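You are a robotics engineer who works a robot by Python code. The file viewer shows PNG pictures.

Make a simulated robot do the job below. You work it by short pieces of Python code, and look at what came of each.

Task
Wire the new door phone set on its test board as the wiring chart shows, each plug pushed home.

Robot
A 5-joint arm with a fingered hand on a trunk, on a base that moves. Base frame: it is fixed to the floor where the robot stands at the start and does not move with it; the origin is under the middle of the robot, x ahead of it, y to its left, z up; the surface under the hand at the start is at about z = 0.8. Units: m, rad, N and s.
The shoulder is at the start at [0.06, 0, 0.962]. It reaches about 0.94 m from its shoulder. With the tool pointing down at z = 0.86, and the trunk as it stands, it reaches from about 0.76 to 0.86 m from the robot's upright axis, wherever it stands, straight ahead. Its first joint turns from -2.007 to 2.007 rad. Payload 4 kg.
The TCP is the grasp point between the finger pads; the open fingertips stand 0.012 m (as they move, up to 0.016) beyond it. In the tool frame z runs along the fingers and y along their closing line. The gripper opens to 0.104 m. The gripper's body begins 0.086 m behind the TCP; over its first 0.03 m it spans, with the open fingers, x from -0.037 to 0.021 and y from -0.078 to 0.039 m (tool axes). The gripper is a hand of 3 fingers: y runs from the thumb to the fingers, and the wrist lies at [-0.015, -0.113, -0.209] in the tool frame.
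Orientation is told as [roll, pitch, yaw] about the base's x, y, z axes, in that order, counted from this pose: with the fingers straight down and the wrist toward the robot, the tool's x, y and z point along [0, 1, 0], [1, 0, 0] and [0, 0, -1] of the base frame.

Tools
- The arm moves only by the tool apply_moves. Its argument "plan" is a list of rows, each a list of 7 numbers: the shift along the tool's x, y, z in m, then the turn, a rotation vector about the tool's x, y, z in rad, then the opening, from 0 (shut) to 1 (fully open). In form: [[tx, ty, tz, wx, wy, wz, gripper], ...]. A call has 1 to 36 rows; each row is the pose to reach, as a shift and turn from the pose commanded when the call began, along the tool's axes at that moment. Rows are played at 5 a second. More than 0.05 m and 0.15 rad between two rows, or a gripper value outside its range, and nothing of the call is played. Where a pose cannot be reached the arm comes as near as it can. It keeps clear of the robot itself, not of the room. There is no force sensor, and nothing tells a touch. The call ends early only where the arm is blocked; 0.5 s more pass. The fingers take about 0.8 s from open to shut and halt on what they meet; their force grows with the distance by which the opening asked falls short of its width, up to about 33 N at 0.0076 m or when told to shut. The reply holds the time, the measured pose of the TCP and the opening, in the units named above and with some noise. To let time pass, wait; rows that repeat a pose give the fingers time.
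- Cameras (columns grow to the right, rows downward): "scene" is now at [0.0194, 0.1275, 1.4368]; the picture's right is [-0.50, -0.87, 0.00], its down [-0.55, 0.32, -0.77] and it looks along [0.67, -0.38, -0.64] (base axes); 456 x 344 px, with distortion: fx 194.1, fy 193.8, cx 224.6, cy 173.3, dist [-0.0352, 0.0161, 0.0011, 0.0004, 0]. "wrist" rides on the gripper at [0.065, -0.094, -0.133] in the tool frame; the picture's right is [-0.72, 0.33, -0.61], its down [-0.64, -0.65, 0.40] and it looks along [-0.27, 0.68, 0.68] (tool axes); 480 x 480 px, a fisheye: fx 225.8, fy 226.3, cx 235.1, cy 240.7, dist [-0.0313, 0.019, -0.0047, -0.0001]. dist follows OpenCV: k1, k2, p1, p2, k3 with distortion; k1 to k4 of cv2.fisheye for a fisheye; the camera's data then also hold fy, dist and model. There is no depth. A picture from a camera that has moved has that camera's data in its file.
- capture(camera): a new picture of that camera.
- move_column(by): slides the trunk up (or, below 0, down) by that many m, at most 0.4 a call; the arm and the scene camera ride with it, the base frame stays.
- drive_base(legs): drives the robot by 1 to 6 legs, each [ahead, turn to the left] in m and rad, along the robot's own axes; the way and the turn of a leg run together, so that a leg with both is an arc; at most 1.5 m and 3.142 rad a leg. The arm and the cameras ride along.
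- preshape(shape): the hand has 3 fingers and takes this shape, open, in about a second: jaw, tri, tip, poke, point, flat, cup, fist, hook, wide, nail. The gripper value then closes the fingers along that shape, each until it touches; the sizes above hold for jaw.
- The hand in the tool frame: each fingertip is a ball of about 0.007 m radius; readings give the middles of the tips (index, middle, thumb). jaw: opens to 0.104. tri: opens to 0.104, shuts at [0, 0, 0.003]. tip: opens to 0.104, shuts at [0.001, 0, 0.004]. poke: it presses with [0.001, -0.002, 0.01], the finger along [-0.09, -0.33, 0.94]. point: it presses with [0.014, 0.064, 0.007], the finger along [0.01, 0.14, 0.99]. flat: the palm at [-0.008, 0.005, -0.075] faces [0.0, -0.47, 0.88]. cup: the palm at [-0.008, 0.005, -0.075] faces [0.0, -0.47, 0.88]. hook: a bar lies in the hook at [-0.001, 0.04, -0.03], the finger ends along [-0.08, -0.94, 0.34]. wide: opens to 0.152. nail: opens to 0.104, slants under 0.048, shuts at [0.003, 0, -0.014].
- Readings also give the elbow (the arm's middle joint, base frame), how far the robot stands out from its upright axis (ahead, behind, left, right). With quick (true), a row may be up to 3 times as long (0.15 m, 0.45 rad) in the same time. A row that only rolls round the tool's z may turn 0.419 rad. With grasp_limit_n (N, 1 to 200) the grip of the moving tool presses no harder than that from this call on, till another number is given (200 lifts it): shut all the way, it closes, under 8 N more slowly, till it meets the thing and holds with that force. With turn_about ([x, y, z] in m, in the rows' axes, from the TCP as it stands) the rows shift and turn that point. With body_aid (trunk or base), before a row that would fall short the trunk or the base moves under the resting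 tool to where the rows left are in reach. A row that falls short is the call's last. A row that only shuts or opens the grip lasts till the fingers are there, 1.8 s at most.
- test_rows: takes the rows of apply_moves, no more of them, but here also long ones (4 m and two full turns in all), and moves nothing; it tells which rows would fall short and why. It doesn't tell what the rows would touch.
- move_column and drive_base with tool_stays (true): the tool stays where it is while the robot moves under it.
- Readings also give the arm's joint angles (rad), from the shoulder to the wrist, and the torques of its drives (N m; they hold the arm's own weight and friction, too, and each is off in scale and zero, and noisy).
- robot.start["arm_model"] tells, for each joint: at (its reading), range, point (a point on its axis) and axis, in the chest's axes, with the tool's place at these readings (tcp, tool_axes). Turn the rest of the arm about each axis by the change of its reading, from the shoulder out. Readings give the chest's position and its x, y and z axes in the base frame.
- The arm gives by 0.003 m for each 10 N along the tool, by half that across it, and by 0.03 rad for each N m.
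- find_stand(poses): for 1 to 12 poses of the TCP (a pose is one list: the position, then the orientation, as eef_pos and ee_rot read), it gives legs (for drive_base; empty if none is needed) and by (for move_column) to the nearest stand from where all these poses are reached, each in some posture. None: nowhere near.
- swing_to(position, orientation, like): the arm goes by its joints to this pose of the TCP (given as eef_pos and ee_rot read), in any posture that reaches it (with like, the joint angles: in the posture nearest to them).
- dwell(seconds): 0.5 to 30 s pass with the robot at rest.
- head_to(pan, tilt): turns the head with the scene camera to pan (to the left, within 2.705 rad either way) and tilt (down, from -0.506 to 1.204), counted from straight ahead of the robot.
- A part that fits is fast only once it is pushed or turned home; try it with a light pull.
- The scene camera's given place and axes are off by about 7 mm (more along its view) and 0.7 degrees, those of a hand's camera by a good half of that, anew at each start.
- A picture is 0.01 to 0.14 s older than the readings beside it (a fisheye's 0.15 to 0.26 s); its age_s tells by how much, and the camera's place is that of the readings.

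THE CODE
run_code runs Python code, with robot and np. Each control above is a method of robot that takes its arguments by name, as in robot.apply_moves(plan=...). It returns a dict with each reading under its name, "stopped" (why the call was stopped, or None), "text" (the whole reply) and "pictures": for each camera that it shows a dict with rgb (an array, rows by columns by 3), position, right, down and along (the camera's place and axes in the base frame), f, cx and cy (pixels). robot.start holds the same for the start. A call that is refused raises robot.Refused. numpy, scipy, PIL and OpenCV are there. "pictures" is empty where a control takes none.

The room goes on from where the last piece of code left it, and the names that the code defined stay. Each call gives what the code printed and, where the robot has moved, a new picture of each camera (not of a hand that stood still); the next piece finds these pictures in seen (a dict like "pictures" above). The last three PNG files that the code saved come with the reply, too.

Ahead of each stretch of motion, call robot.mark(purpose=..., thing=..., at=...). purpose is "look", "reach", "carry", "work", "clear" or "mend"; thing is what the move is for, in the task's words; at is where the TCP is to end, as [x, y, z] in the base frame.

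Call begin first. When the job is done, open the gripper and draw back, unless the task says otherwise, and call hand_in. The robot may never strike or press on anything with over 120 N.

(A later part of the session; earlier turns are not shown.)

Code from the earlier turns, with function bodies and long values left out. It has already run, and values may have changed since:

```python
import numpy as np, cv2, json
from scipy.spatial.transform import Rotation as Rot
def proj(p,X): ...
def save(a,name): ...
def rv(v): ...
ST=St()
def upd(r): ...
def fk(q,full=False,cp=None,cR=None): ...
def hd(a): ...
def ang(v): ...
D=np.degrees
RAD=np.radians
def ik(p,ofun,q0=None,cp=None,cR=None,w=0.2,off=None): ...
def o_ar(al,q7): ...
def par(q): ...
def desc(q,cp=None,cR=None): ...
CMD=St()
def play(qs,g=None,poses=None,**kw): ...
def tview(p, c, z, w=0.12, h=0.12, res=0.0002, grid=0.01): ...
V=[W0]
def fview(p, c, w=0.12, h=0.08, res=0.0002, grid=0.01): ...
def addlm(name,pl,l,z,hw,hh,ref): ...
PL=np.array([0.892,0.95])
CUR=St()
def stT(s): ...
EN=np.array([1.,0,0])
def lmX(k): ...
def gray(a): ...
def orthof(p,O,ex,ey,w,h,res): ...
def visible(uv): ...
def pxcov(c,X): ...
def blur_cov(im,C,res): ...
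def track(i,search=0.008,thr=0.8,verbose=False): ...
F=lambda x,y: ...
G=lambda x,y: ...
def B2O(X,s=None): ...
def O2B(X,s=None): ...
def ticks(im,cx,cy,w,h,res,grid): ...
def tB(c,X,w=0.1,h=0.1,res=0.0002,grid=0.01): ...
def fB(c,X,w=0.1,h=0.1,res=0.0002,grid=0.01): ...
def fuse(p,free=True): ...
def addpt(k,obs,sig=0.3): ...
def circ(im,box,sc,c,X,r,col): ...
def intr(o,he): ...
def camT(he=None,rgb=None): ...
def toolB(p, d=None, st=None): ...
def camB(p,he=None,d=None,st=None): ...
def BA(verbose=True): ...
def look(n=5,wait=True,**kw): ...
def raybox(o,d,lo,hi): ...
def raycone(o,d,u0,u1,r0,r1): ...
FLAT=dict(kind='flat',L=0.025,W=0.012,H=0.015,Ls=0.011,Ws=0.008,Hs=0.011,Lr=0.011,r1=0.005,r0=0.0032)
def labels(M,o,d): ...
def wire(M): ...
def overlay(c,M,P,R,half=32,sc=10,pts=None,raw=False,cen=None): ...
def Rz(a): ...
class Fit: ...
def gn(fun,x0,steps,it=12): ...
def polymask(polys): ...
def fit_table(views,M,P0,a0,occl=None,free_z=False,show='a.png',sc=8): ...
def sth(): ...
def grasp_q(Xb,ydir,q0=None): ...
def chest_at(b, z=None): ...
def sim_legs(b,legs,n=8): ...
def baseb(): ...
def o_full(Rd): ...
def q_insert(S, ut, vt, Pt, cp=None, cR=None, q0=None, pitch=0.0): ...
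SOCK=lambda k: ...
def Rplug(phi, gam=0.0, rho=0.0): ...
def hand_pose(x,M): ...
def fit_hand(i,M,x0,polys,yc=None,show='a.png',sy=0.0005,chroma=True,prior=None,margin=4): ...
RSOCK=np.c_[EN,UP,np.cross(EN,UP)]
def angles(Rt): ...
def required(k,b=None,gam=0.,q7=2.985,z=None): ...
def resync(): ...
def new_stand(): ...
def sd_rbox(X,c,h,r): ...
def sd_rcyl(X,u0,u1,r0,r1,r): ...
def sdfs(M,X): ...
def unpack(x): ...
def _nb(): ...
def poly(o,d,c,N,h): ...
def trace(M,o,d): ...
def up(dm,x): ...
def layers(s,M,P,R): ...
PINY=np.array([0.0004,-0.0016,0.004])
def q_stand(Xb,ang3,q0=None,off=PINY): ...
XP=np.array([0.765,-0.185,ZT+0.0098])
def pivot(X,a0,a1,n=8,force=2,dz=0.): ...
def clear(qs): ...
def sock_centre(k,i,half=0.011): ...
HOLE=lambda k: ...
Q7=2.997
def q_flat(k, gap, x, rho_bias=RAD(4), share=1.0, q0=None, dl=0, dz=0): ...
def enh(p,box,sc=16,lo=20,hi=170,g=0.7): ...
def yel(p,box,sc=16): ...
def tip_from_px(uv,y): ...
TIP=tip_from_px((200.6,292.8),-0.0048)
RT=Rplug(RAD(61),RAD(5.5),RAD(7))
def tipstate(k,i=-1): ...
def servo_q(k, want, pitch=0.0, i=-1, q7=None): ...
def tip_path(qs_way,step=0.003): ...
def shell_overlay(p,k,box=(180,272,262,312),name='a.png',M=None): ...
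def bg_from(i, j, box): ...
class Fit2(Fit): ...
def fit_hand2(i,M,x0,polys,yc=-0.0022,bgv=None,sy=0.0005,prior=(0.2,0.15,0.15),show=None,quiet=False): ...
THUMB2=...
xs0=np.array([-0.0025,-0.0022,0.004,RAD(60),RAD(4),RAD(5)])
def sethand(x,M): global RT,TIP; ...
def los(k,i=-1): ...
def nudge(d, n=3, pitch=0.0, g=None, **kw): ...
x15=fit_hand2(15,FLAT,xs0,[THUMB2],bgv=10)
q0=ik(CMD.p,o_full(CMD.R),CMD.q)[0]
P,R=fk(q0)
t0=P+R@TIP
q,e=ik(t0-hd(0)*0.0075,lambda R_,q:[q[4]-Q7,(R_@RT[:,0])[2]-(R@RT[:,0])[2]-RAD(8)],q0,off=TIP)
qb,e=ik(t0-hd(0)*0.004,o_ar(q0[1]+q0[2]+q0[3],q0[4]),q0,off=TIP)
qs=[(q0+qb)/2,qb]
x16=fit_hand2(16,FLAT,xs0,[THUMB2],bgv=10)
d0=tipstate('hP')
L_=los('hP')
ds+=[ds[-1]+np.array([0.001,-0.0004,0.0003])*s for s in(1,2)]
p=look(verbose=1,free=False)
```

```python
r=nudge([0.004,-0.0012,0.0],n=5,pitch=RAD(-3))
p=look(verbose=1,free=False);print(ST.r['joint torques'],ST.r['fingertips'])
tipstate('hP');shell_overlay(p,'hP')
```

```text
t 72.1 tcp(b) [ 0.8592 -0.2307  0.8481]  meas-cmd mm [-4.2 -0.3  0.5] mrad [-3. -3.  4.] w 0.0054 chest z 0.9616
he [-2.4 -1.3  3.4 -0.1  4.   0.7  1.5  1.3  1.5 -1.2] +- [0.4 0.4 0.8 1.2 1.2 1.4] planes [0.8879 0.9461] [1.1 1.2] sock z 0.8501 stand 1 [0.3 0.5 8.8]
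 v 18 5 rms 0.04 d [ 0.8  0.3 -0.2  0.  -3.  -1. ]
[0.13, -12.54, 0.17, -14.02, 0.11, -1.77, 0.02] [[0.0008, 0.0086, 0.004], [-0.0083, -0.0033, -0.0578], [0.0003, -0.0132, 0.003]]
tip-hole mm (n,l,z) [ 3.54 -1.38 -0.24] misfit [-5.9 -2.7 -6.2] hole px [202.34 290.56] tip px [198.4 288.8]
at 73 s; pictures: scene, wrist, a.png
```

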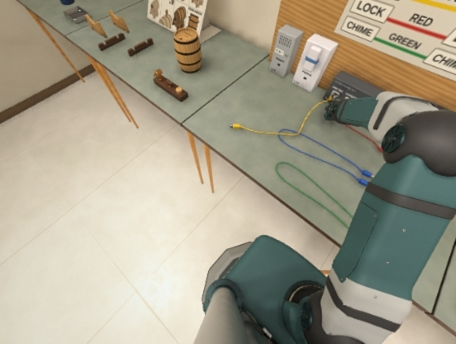

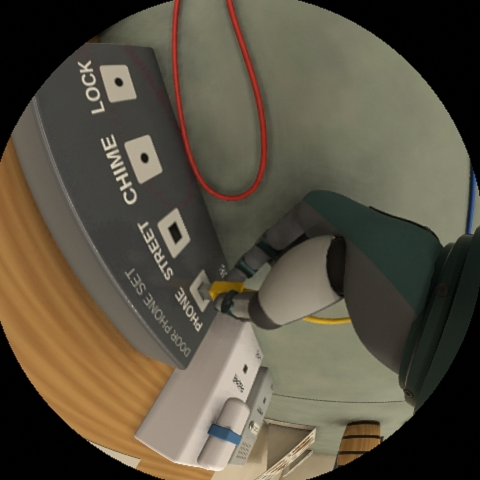

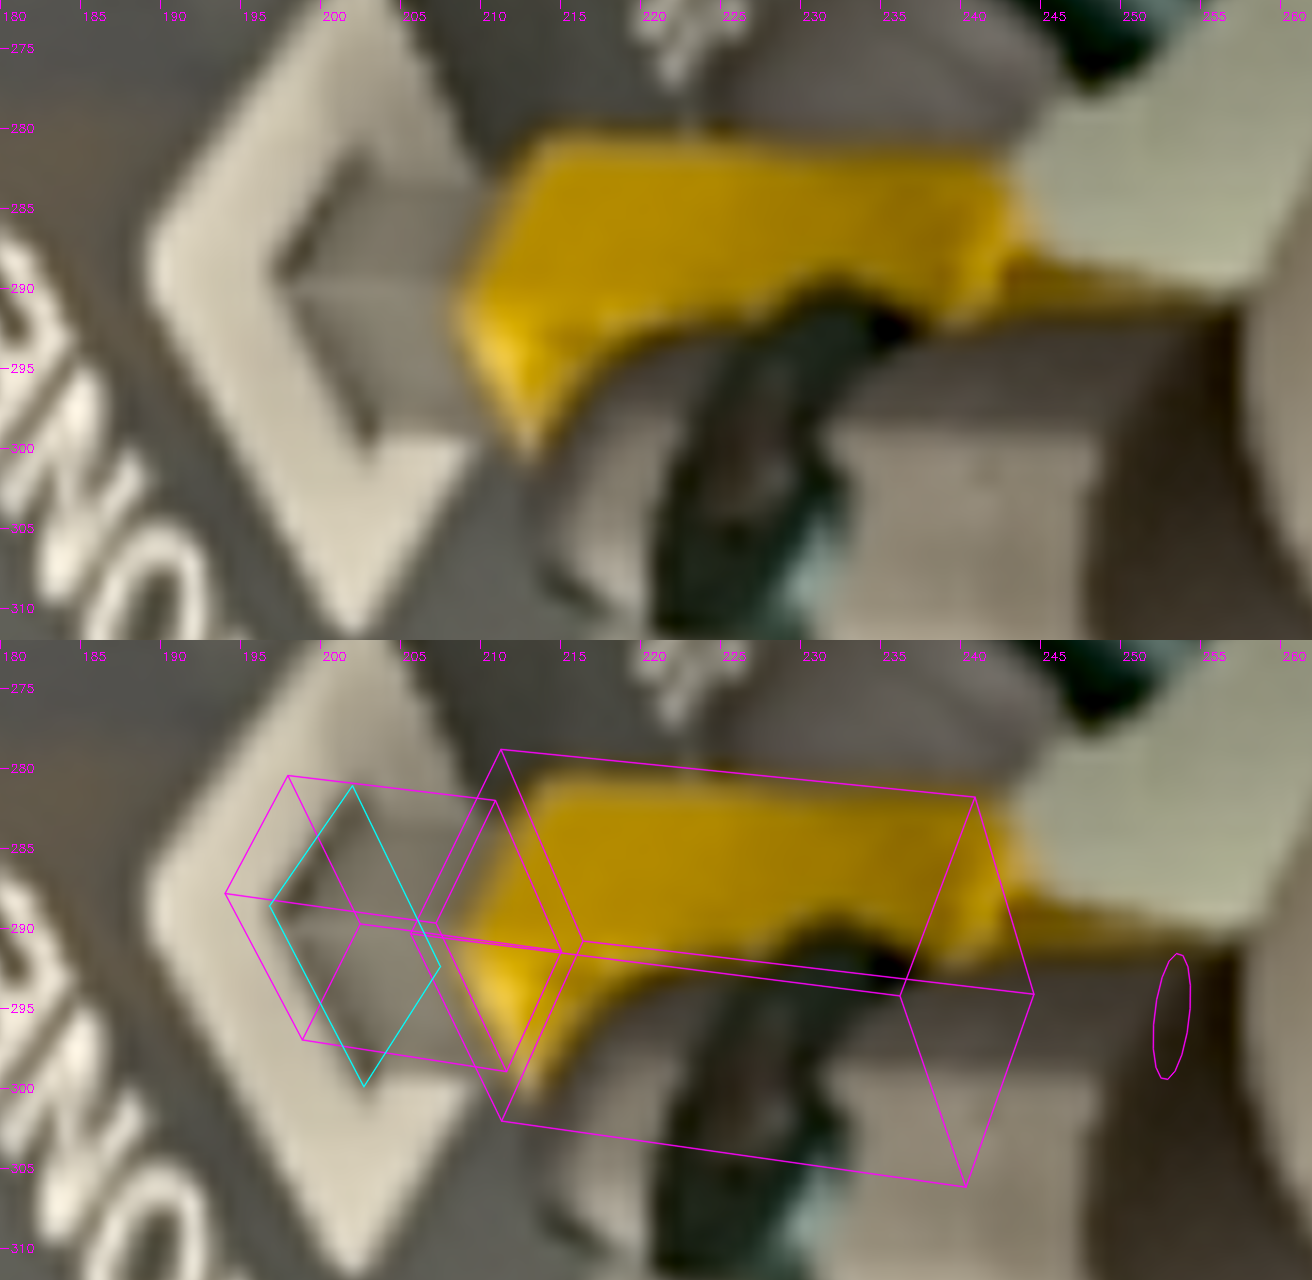

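```python
r=nudge([[0,0,0],[0,0,0]]+[np.array([0.006,-0.0025,0.0])*s for s in(0.2,0.4,0.6,0.8,1)],pitch=RAD(-1.5),grasp_limit_n=20)
p=look(verbose=1,free=False);print(ST.r['joint torques'],ST.r['fingertips'],ST.r['width'])
tipstate('hP');shell_overlay(p,'hP')
```

```text
t 74.1 tcp(b) [ 0.862  -0.2324  0.8494]  meas-cmd mm [-7.3  0.3  1. ] mrad [ 3. -3.  7.] w 0.0061 chest z 0.9621
he [-2.4 -1.3  3.4 -0.   4.3  1.   1.7  1.3  1.5 -1.2] +- [0.4 0.4 0.8 1.2 1.2 1.4] planes [0.8879 0.9461] [1.1 1.2] sock z 0.8501 stand 1 [0.2 0.5 9.1]
 v 19 6 rms 0.10 d [-0.  -0.  -0.3 -1.8  3.6  1.2]
[0.1, -13.33, -0.13, -15.89, 0.15, -2.61, 0.05] [[0.0008, 0.0086, 0.004], [-0.0088, -0.0034, -0.0593], [-0.0014, -0.0108, 0.0017]] 0.0062
tip-hole mm (n,l,z) [ 6.11 -4.07 -0.89] misfit [-6.6 -0.8 -6.4] hole px [205.84 293.56] tip px [198.4  288.83]
at 75 s; pictures: scene, wrist, a.png
```

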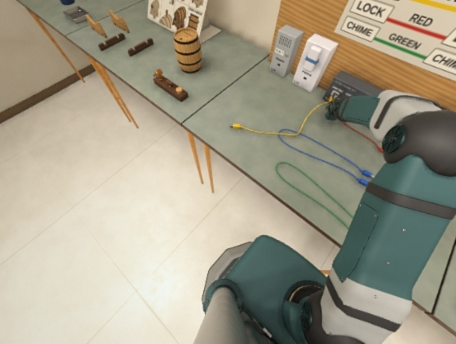

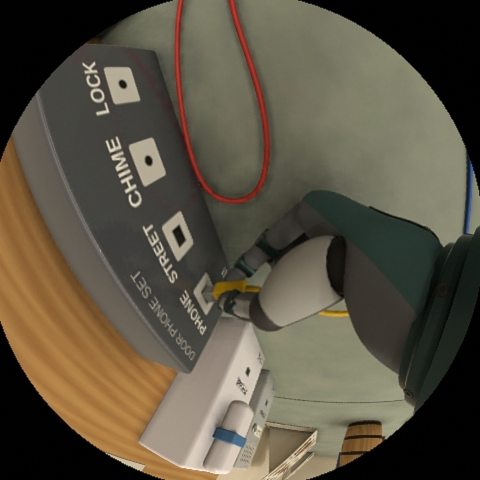

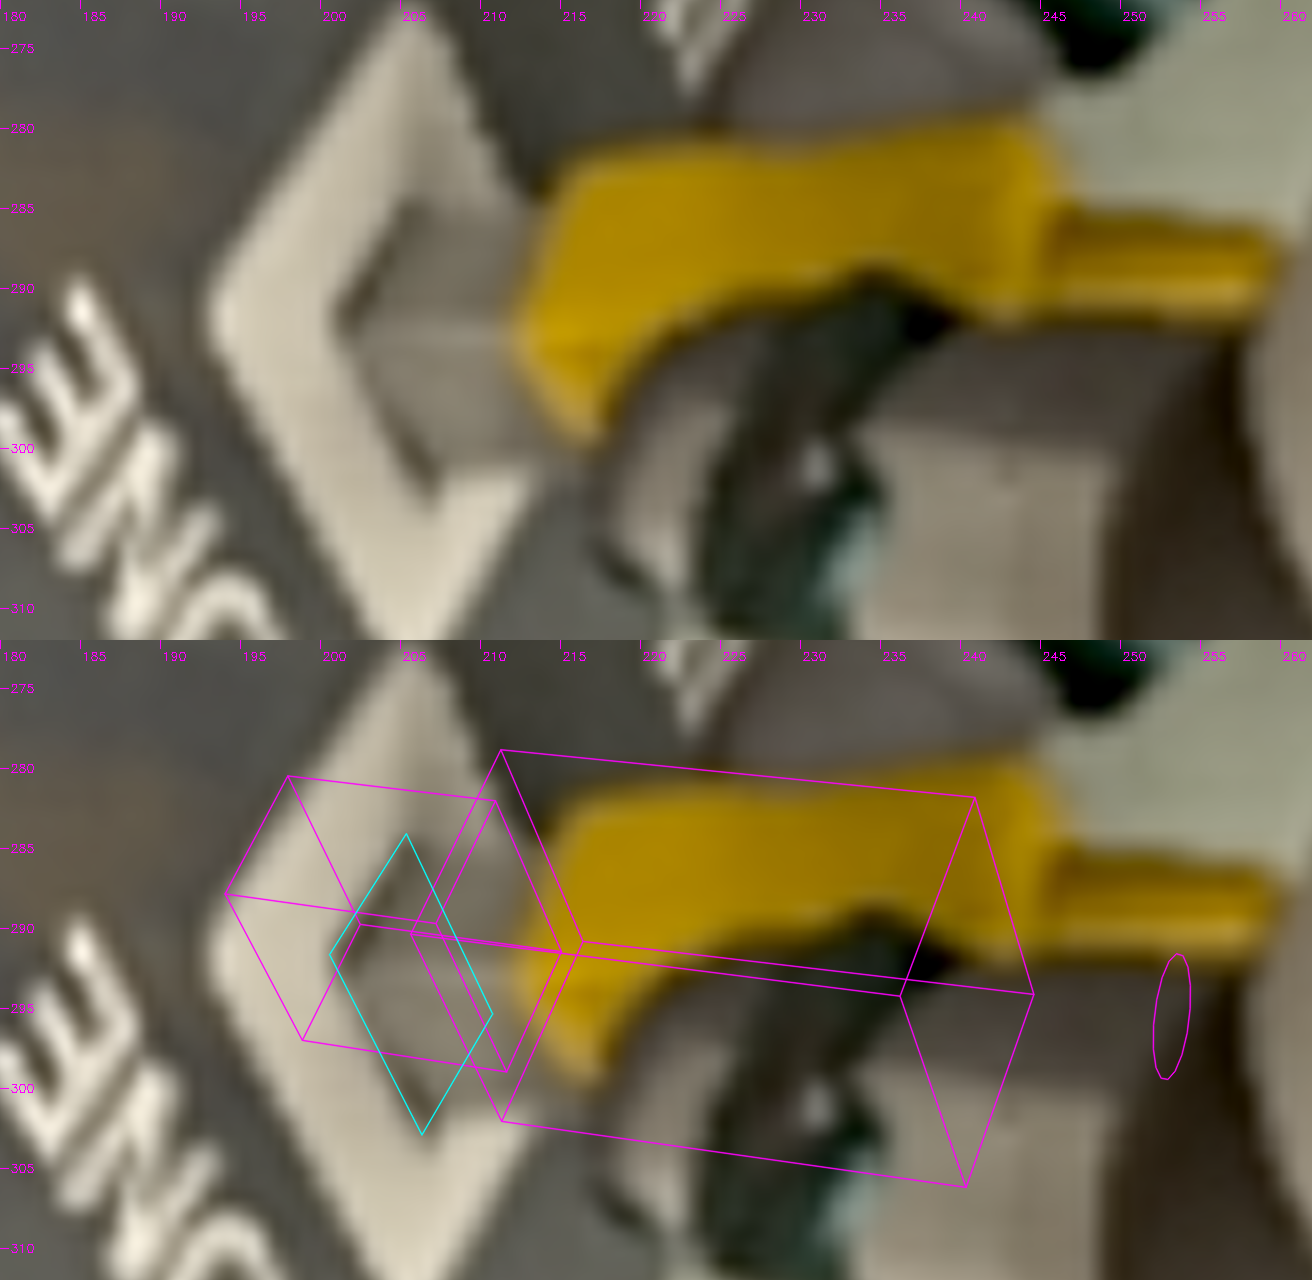

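```python
def layers(s,M,P,R):
    idx,part,N,X=trace(M,R.T@(s.c['position']-P),s.rays@R)
    if getattr(s,'clip',None) is not None:
        k=(X@R.T+P)@s.clip[0]<s.clip[1];idx,part,N,X=idx[k],part[k],N[k],X[k]
    A=np.zeros((len(s.rays),14),np.float32);A[:,0]=1;A[idx,0]=0
    vd=R.T@(s.c['position']-P);vd/=np.linalg.norm(vd)
    for k in(0,1):
        m=part==k;n=N[m]
        if M['kind']=='flat':
            inner=(n[:,1]*vd[1]>0)&(n[:,2]*vd[2]>0)
            f=np.c_[n**2,np.abs(n[:,1]*n[:,2])*inner,n[:,2]**2*X[m,0]*50,n[:,1]**2*X[m,0]*50]
        else: f=np.c_[n[:,0]**2,1-n[:,0]**2,n[:,1]*vd[2]-n[:,2]*vd[1],0*n[:,0],0*n[:,0],(1-n[:,0]**2)*X[m,0]*50]
        A[idx[m],1+6*k:7+6*k]=f
    A[idx[part==2],13]=1
    A=A.reshape(s.sh[0],s.ss,s.sh[1],s.ss,-1).mean((1,3))
    return cv2.GaussianBlur(A,(0,0),s.blur)
Fit.layers=layers
def fit_sock(i,k,M,polys,x0=None,bgv=10,show=None,R0=None,sl=0.0004):
    # pose of a plug whose shell is in the mouth: depth, offsets at the mouth, turn against the socket
    c=camB(V[i]);H=HOLE(k);occ=polymask(polys);R0=RSOCK if R0 is None else R0
    def pose(x):
        R=rv(x[3:6])@R0;return M,H+[0,x[1],x[2]]+R[:,0]*(x[0]-M['Ls']),R
    x=np.array([0.002,0,0,0,0,0.] if x0 is None else x0,float)
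    for rep in range(2):
        f=Fit2(c,*pose(x),occl=occ,margin=3);f.clip=(EN,PL[0]);f.setup(*pose(x),bg=bg_from(i,bgv,f.box))
        x,e=gn(lambda x:np.r_[f.res(*pose(x)),4*x[1:3]/sl,4*x[3:6]/0.25],x,[3e-4]*3+[0.025,0.015,0.015],it=12)
    tp,tR=toolB(V[i]);_,P,R=pose(x);pin=R.T@(tp+tR@PINY-P)
    print('v',i,'depth %.1f'%(x[0]*1e3),'off l,z',(x[1:3]*1e3).round(1),'roll,pitch(+down),yaw',D(x[3:]).round(1),'rms %.2f'%e,'pinch in plug',(pin*1e3).round(1),'in hand',D(angles(tR.T@R)).round(1))
    if show:
        box=(180,272,262,312);im=enh(V[i],box,hi=200)
        for a,b in wire(M):
            uv=(proj(c,[P+R@a,P+R@b])-box[:2])*16;cv2.line(im,tuple(np.round(uv[0]*16).astype(int)),tuple(np.round(uv[1]*16).astype(int)),(255,0,255),1,cv2.LINE_AA,4)
        save(im,show)
    return x
THUMB3=[(216,306),(217,299),(220,292.5),(224,289.5),(230,288.5),(235,287),(242,290),(262,290),(262,345),(205,345),(205,312)]
THUMB4=[(212,304),(213.5,299),(216,294.5),(221,291.5),(228,290),(232,287.5),(238,290.5),(262,290),(262,345),(205,345),(205,312)]
fit_sock(15,'hP',FLAT,[THUMB2]);fit_sock(17,'hP',FLAT,[THUMB4],show='a.png');fit_sock(18,'hP',FLAT,[THUMB4],show='b.png');xk=fit_sock(19,'hP',FLAT,[THUMB3],x0=[0.002,0,0,-0.1,0,0.1],show='c.png')
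```

```text
v 15 depth 0.4 off l,z [-0.1 -0.6] roll,pitch(+down),yaw [-13.2  -1.3  -7.4] rms 0.63 pinch in plug [-14.2   0.5   4.4] in hand [51.9  6.2 -2.3]
v 17 depth -0.0 off l,z [0.2 0.1] roll,pitch(+down),yaw [-7.5 -3.  -3.3] rms 0.58 pinch in plug [-13.7  -1.    2.5] in hand [57.3 -0.2 -1.6]
v 18 depth 0.1 off l,z [0.2 0.2] roll,pitch(+down),yaw [-8.3 -0.9  0.1] rms 0.55 pinch in plug [-11.9  -1.5   1.7] in hand [60.5  0.9 -0.8]
v 19 depth 0.4 off l,z [0.3 0. ] roll,pitch(+down),yaw [-9.4 -3.2  5.1] rms 0.63 pinch in plug [-10.   -0.6   2.6] in hand [65.4  5.4 -1.7]
at 75 s; pictures: a.png, b.png, c.png
```

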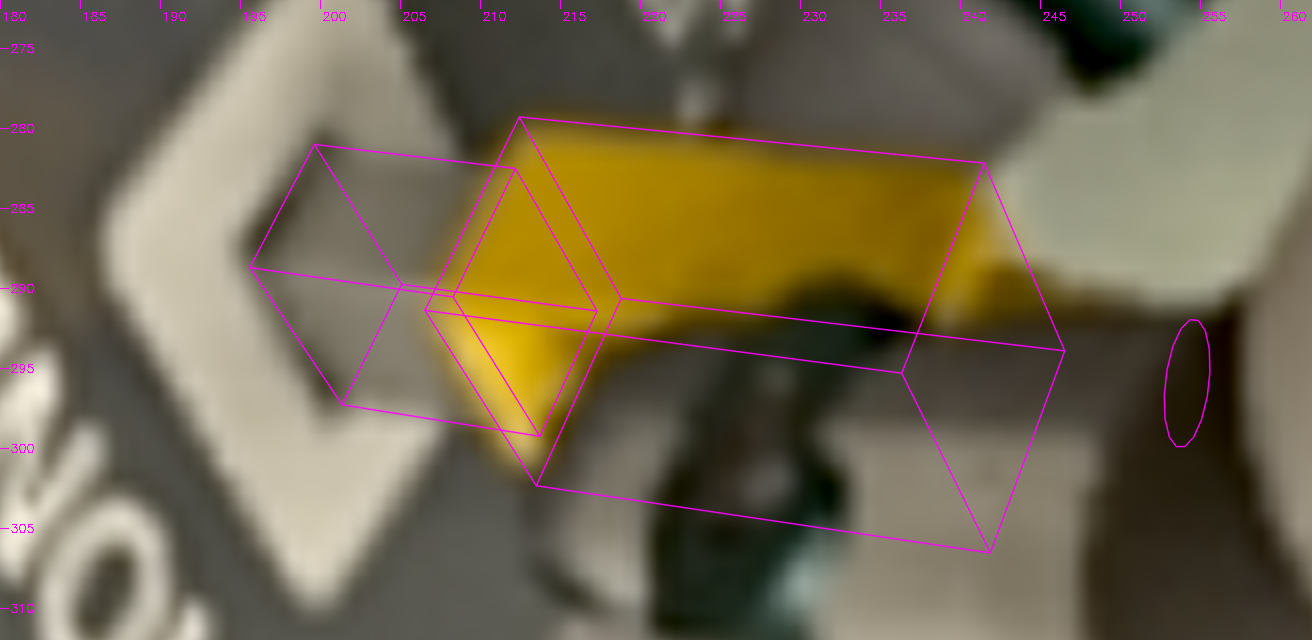

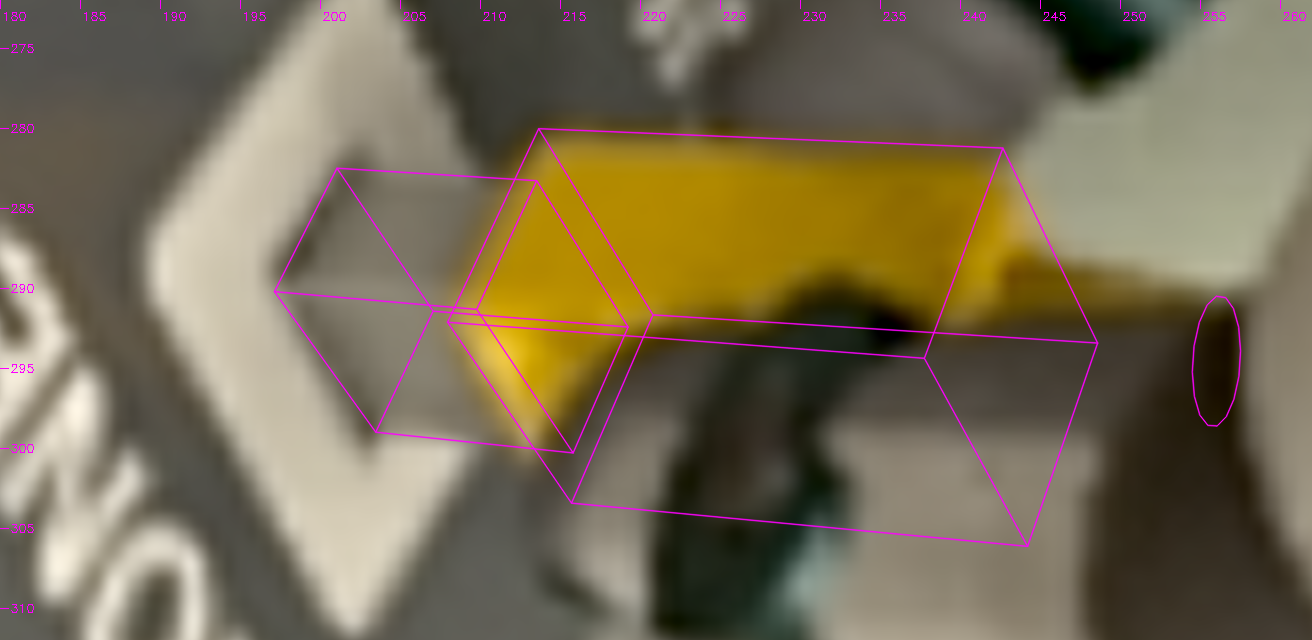

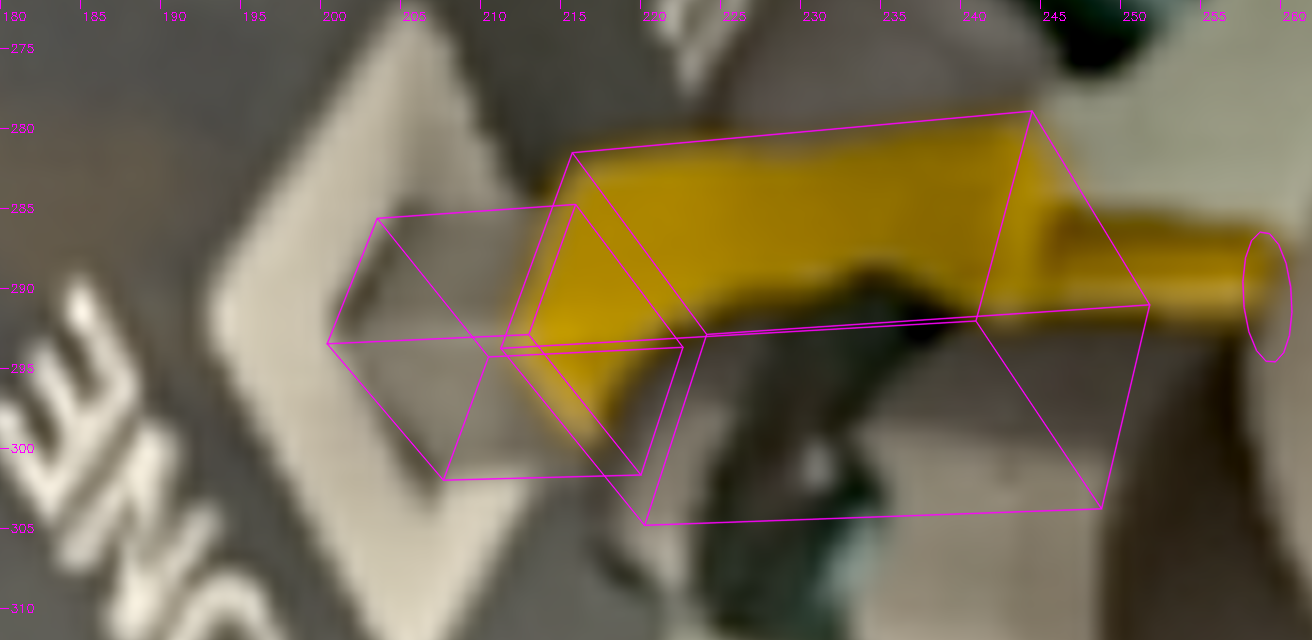

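```python
robot.mark(purpose='mend',thing='yellow plug: grip it anew with more roll',at=B2O(XP).round(3).tolist())
r=nudge([[-0.003,0.001,0],[-0.006,0.002,0],[-0.011,0.002,0.001],[-0.02,0.002,0.004],[-0.03,0.003,0.007]],grasp_limit_n=7)
p=look(verbose=1);print(ST.r['joint torques'],ST.r['fingertips'],ST.r['width'])
x20=fit_hand2(len(V)-1,FLAT,np.array([-0.005,-0.002,0.001,RAD(64),RAD(3),0]),[THUMB4]);sethand(x20,FLAT)
tipstate('hP');shell_overlay(p,'hP')
```

```text
t 76.1 tcp(b) [ 0.8393 -0.2305  0.8559]  meas-cmd mm [-0.1 -0.4  0.5] mrad [-2.  3. -1.] w 0.0073 chest z 0.9621
he [-2.4 -1.2  3.4 -0.1  4.   0.9  1.8  1.1  1.7 -1.2] +- [0.4 0.4 0.8 1.1 1.1 1.4] planes [0.8879 0.9461] [1.1 1.2] sock z 0.8502 stand 1 [0.3 0.5 9.2]
 v 20 7 rms 0.04 d [ 0.5 -0.1 -0.2 -0.9 -1.   0.7]
[-0.6, -12.14, -0.13, -10.27, 0.15, -0.86, -0.04] [[0.0008, 0.0106, 0.0035], [-0.0088, -0.0034, -0.0593], [0.0018, -0.0127, 0.0029]] 0.0078
v 20 grip mm [-2.5 -2.5  2.6] phi 68.2 gam -5.3 rho 8.1 rms 0.88 tip px [205.58 290.41]
tip-hole mm (n,l,z) [-20.27   3.24   2.96] misfit [-0.3  8.3  7.4] hole px [186.66 283.87] tip px [205.58 290.41]
at 77 s; pictures: scene, wrist, a.png
```

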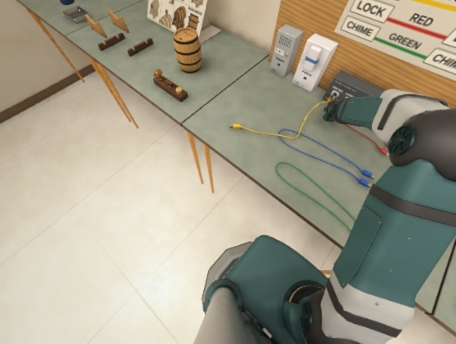

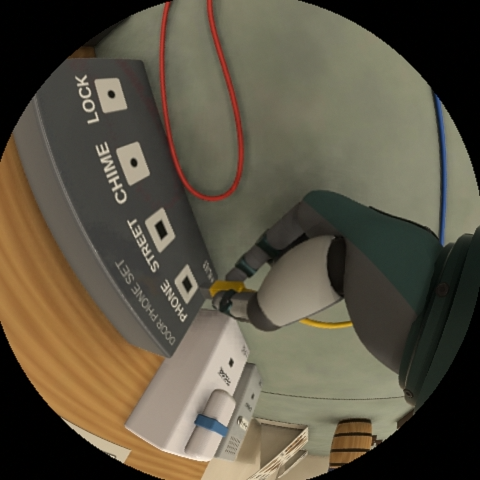

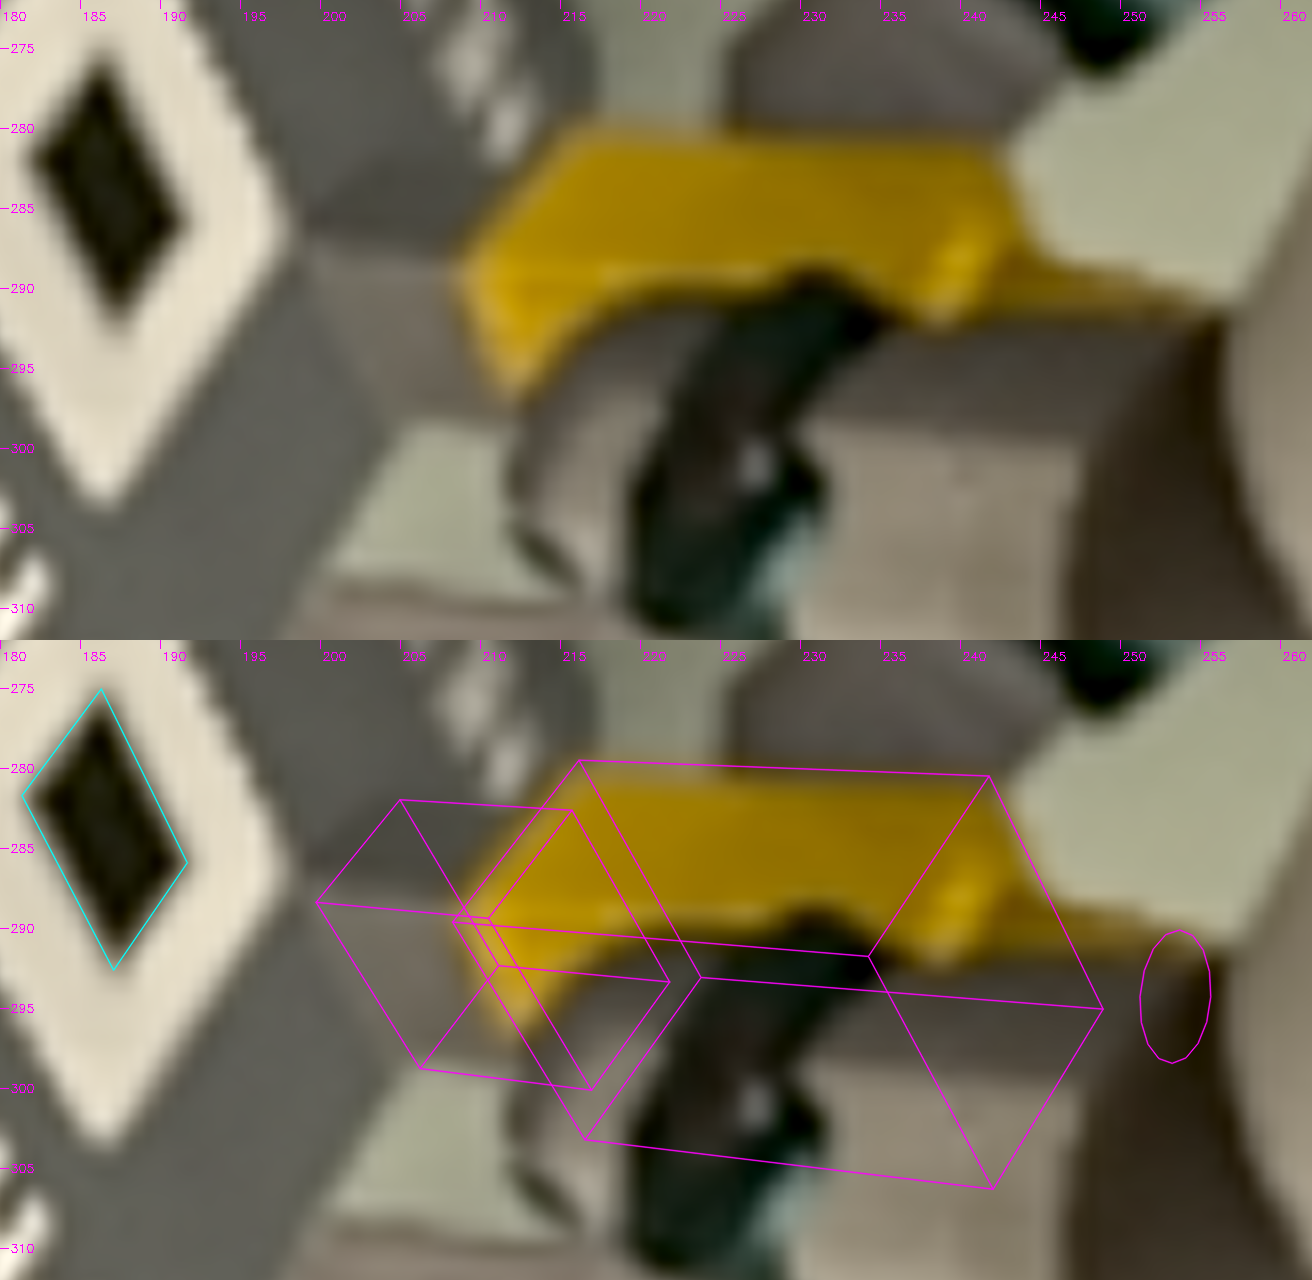

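```python
THUMB5=[(210.5,304),(211.5,298),(214,293),(219,289.5),(226,288.7),(230,287),(237,290.5),(262,290),(262,345),(205,345),(205,312)]
for ini in([64,-7,14],[68,-3,8],[60,-3,12]):
    x=fit_hand2(20,FLAT,np.r_[-0.003,-0.002,0.003,RAD(ini)],[THUMB5],bgv=10,prior=(0.5,0.5,0.5))
x20=x;sethand(x20,FLAT);tipstate('hP');shell_overlay(V[20],'hP')
```

```text
v 20 grip mm [-3. -2.  4.] phi 62.6 gam -2.5 rho 11.3 rms 0.60 tip px [203.2 289.9]
v 20 grip mm [-2.9 -2.1  3.7] phi 62.7 gam -2.8 rho 10.9 rms 0.61 tip px [203.29 289.76]
v 20 grip mm [-3.  -1.9  4.1] phi 62.6 gam -2.5 rho 11.1 rms 0.60 tip px [203.23 289.9 ]
tip-hole mm (n,l,z) [-18.87   1.97   3.81] misfit [2.9 4.8 2.2] hole px [186.66 283.87] tip px [203.23 289.9 ]
at 77 s; pictures: a.png
```

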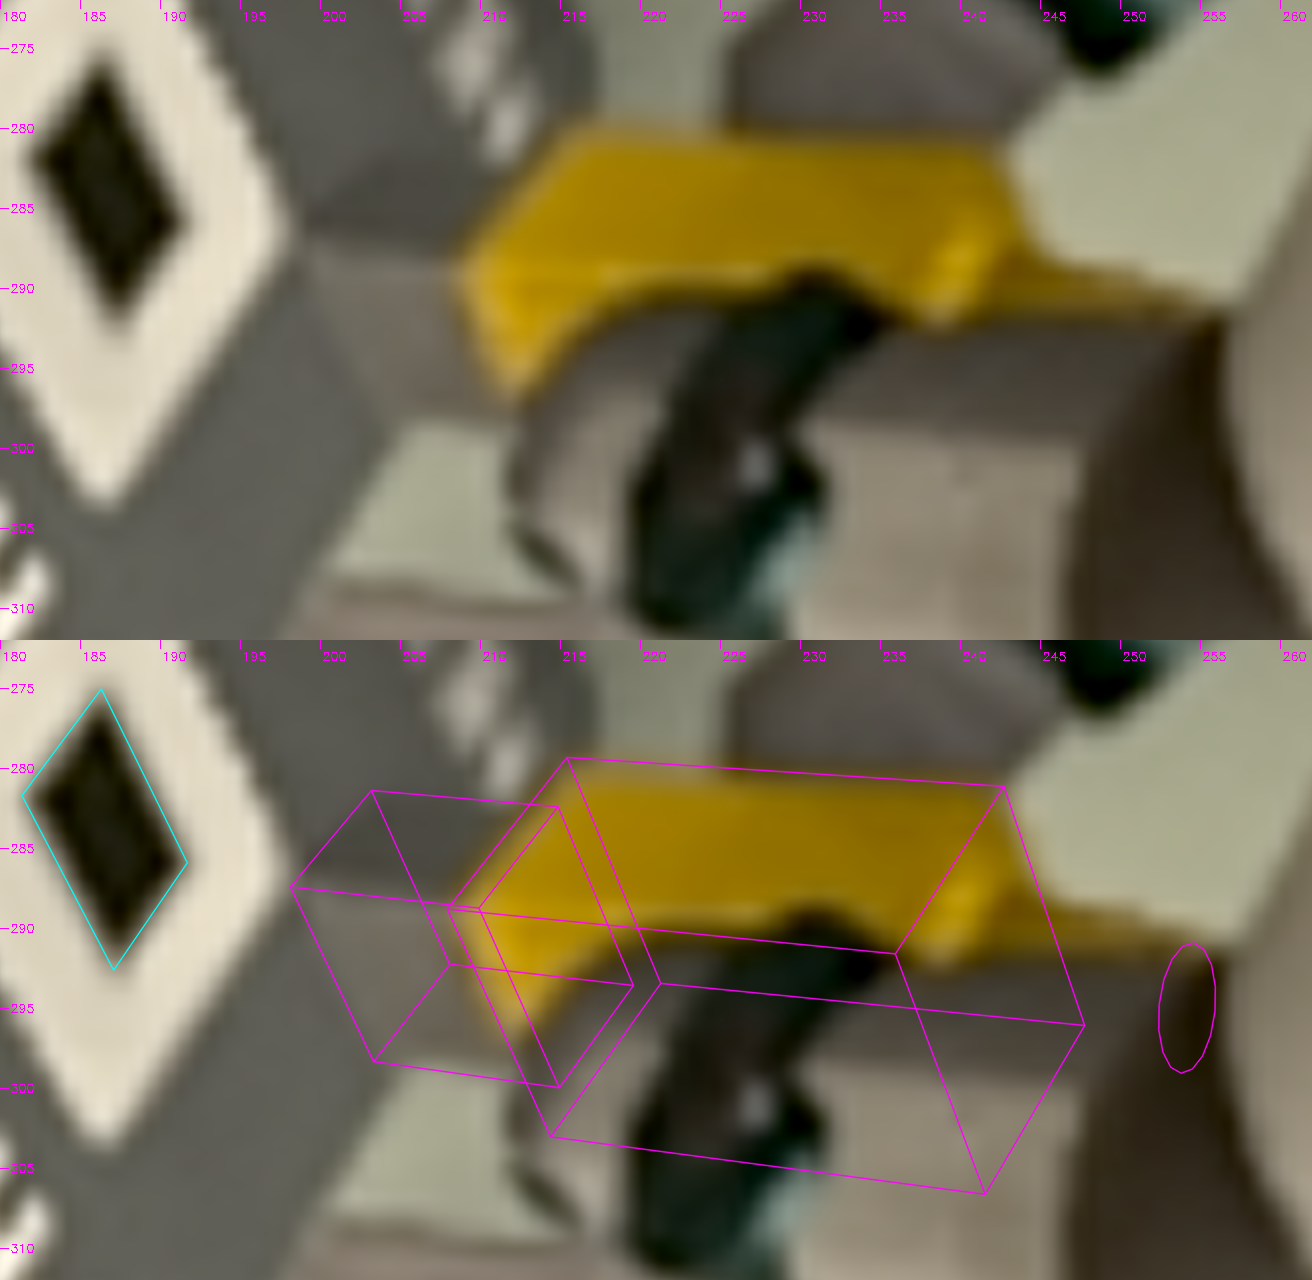

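```python
def servo_q(k,want,pitch=0.,roll=0.,i=-1,quiet=False):
    # commanded joints that bring the tip to HOLE+want; pitch up and roll against the socket; from the offset seen in view i
    p=V[i];tp,tR=toolB(p);Rs=stT(CUR.stand)[0]
    dR=Rs.T@tR@p['cR'].T;dP=B2O(tp+tR@TIP)-(p['cp']+p['cR']@TIP)
    mis=lambda R:Rot.from_matrix(Rs@dR@R@RT@RSOCK.T).as_rotvec()
    X=B2O(HOLE(k)+want)-dP
    q,e=ik(X,lambda R,q:[mis(R)[0]-roll,mis(R)[1]+pitch],CMD.q,off=TIP)
    if q[4]>Q7 or e>2e-4: q,e=ik(X,lambda R,q:[q[4]-Q7,mis(R)[1]+pitch],CMD.q,off=TIP)
    if not quiet: print('q',q.round(3),'misfit',D(mis(fk(q)[1])).round(1),'e %.4f'%e)
    return q
robot.mark(purpose='work',thing='yellow plug into the hub port PHONE',at=B2O(HOLE('hP')-EN*0.014).round(3).tolist())
q=servo_q('hP',np.array([-0.003,-0.001,0.001]),RAD(-1),RAD(0));clear([q])
r=play(tip_path([q],0.004))
p=look(verbose=1);print(ST.r['joint torques'],ST.r['fingertips'],ST.r['width'])
x21=fit_hand2(len(V)-1,FLAT,x20,[THUMB5],bgv=10,prior=(0.5,0.5,0.5));sethand(x21,FLAT)
tipstate('hP');shell_overlay(p,'hP')
```

```text
q [-0.441  0.725  1.612 -0.073  2.903] misfit [0.  1.  4.7] e 0.0000
over bench mm [9.] to face mm [22.]
t 78.1 tcp(b) [ 0.856  -0.2331  0.8498]  meas-cmd mm [ 0.5  1.4 -1.2] mrad [-3. -0.  2.] w 0.0054 chest z 0.9621
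he [-2.4 -1.3  3.4 -0.1  4.1  1.1  2.   1.1  1.7 -1.3] +- [0.4 0.4 0.8 1.1 1.1 1.4] planes [0.8878 0.946 ] [1.  1.2] sock z 0.8502 stand 1 [0.3 0.5 9.5]
 v 21 6 rms 0.11 d [-0.   0.1  0.1 -0.4  0.6  0.9]
[-1.13, -12.55, 0.31, -10.23, 0.09, -0.93, 0.04] [[0.0007, 0.0095, 0.0036], [-0.0088, -0.0034, -0.0593], [0.0006, -0.0135, 0.0033]] 0.0054
v 21 grip mm [-3.1 -2.2  3.7] phi 61.8 gam -0.2 rho 2.7 rms 0.55 tip px [202.64 290.88]
tip-hole mm (n,l,z) [-3.1  -0.46  2.02] misfit [-8.4 -1.8  4.4] hole px [201.01 289.22] tip px [202.64 290.88]
at 79 s; pictures: scene, wrist, a.png
```

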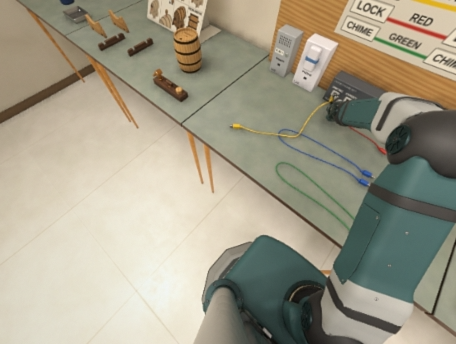

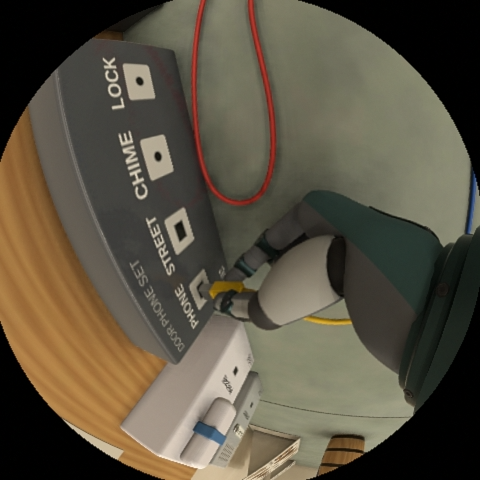

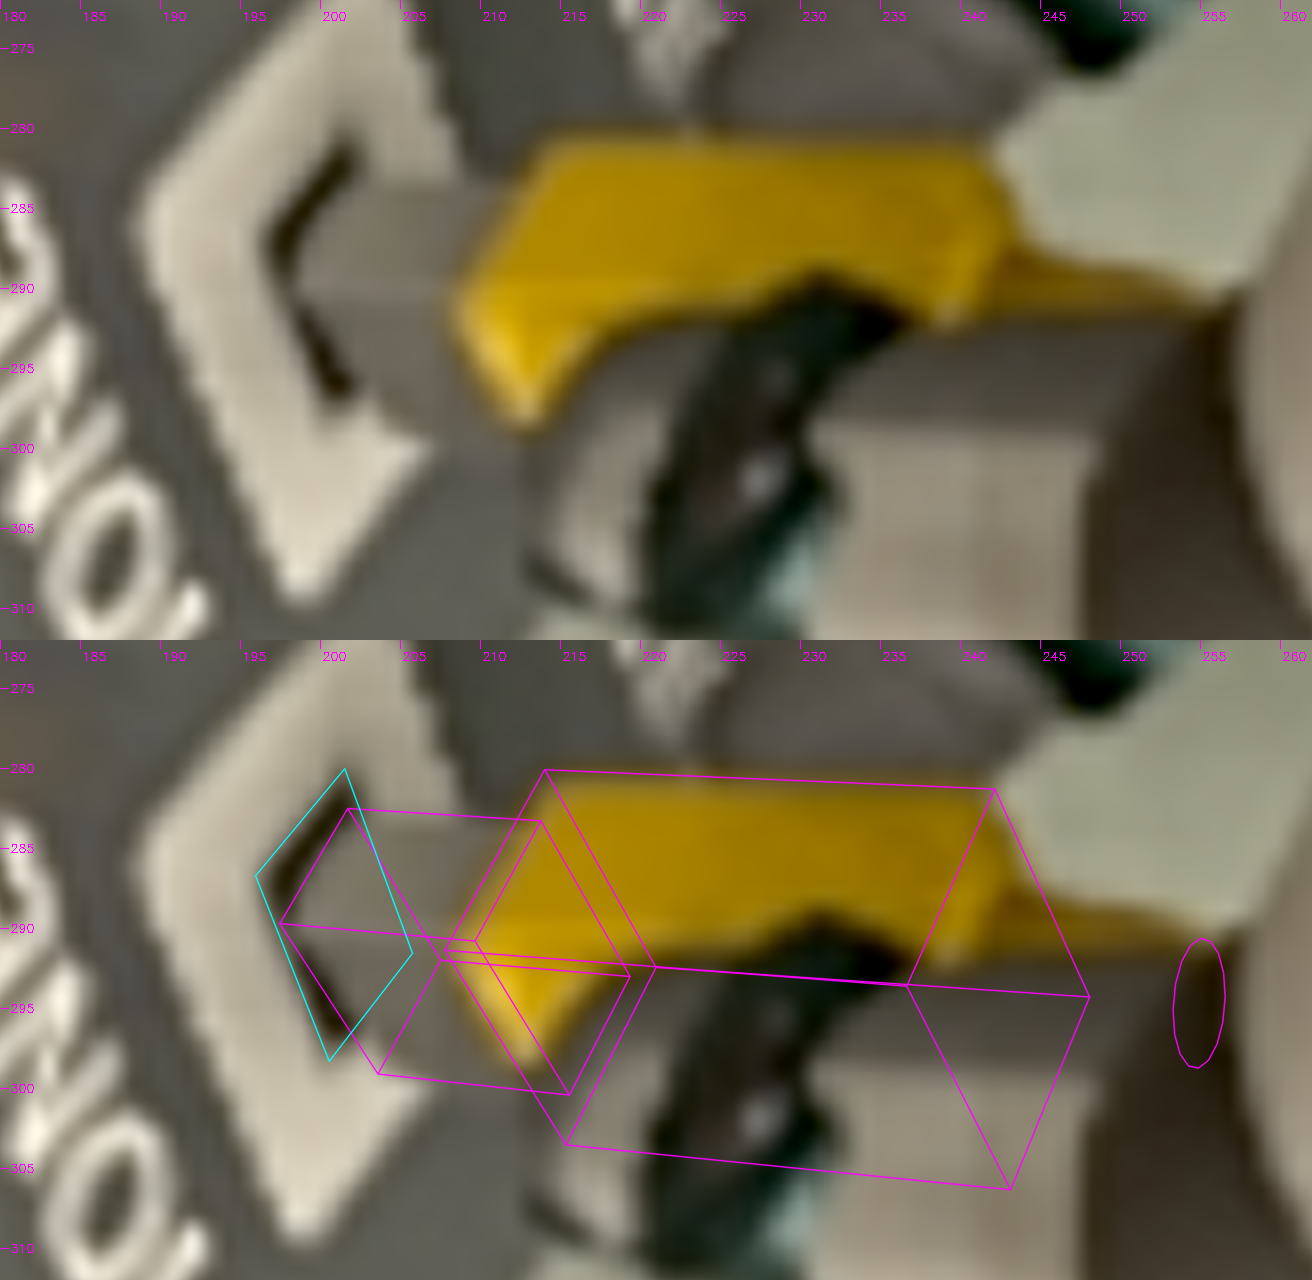

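```python
q=servo_q('hP',np.array([-0.003,-0.001,0.001]),RAD(4.0),RAD(0));clear([q]);print(desc(q))
q0=ik(CMD.p,o_full(CMD.R),CMD.q)[0]
r=play([q0+(q-q0)*s for s in(0.3,0.7,1)],grasp_limit_n=4)
upd(robot.dwell(seconds=0.5))
p=look(verbose=1);print(ST.r['joint torques'],ST.r['fingertips'],ST.r['width'])
x22=fit_hand2(len(V)-1,FLAT,x21,[THUMB5],bgv=10,prior=(0.5,0.5,0.5));sethand(x22,FLAT)
tipstate('hP');shell_overlay(p,'hP')
```

```text
q [-0.448  0.741  1.647 -0.199  2.997] misfit [-2.9 -4.   1.2] e 0.0000
over bench mm [2.] to face mm [21.]
q [-0.45  0.74  1.65 -0.2   3.  ] tcp [ 0.855 -0.233  0.848] tilt 101.0 ytilt -83.1 ydir -50.4 wrist [ 0.656 -0.31   0.954] elbow [ 0.409 -0.419  1.187] cam [ 0.763 -0.345  0.946]
t 79.5 tcp(b) [ 0.8565 -0.2339  0.8476]  meas-cmd mm [ 1.1 -0.7 -0.7] mrad [-2.  0.  3.] w 0.0067 chest z 0.9621
he [-2.4 -1.2  3.4 -0.1  4.   0.9  2.   1.   1.6 -1.3] +- [0.4 0.4 0.8 1.1 1.1 1.3] planes [0.8879 0.9461] [1.  1.2] sock z 0.8501 stand 1 [0.3 0.5 9.4]
 v 22 5 rms 0.04 d [-0.4  0.   0.6 -0.3 -1.3  0.5]
[-0.68, -12.26, 0.13, -9.9, 0.11, -0.91, 0.08] [[0.0007, 0.0095, 0.0036], [-0.0082, -0.0034, -0.0558], [0.0014, -0.0138, 0.0024]] 0.0087
v 22 grip mm [-3.9 -2.1  4.1] phi 61.2 gam 1.9 rho 2.8 rms 0.64 tip px [202.63 292.11]
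tip-hole mm (n,l,z) [-3.46 -0.46  2.47] misfit [-2.6 -6.2  0.7] hole px [201.12 289.84] tip px [202.63 292.11]
at 81 s; pictures: scene, wrist, a.png
```

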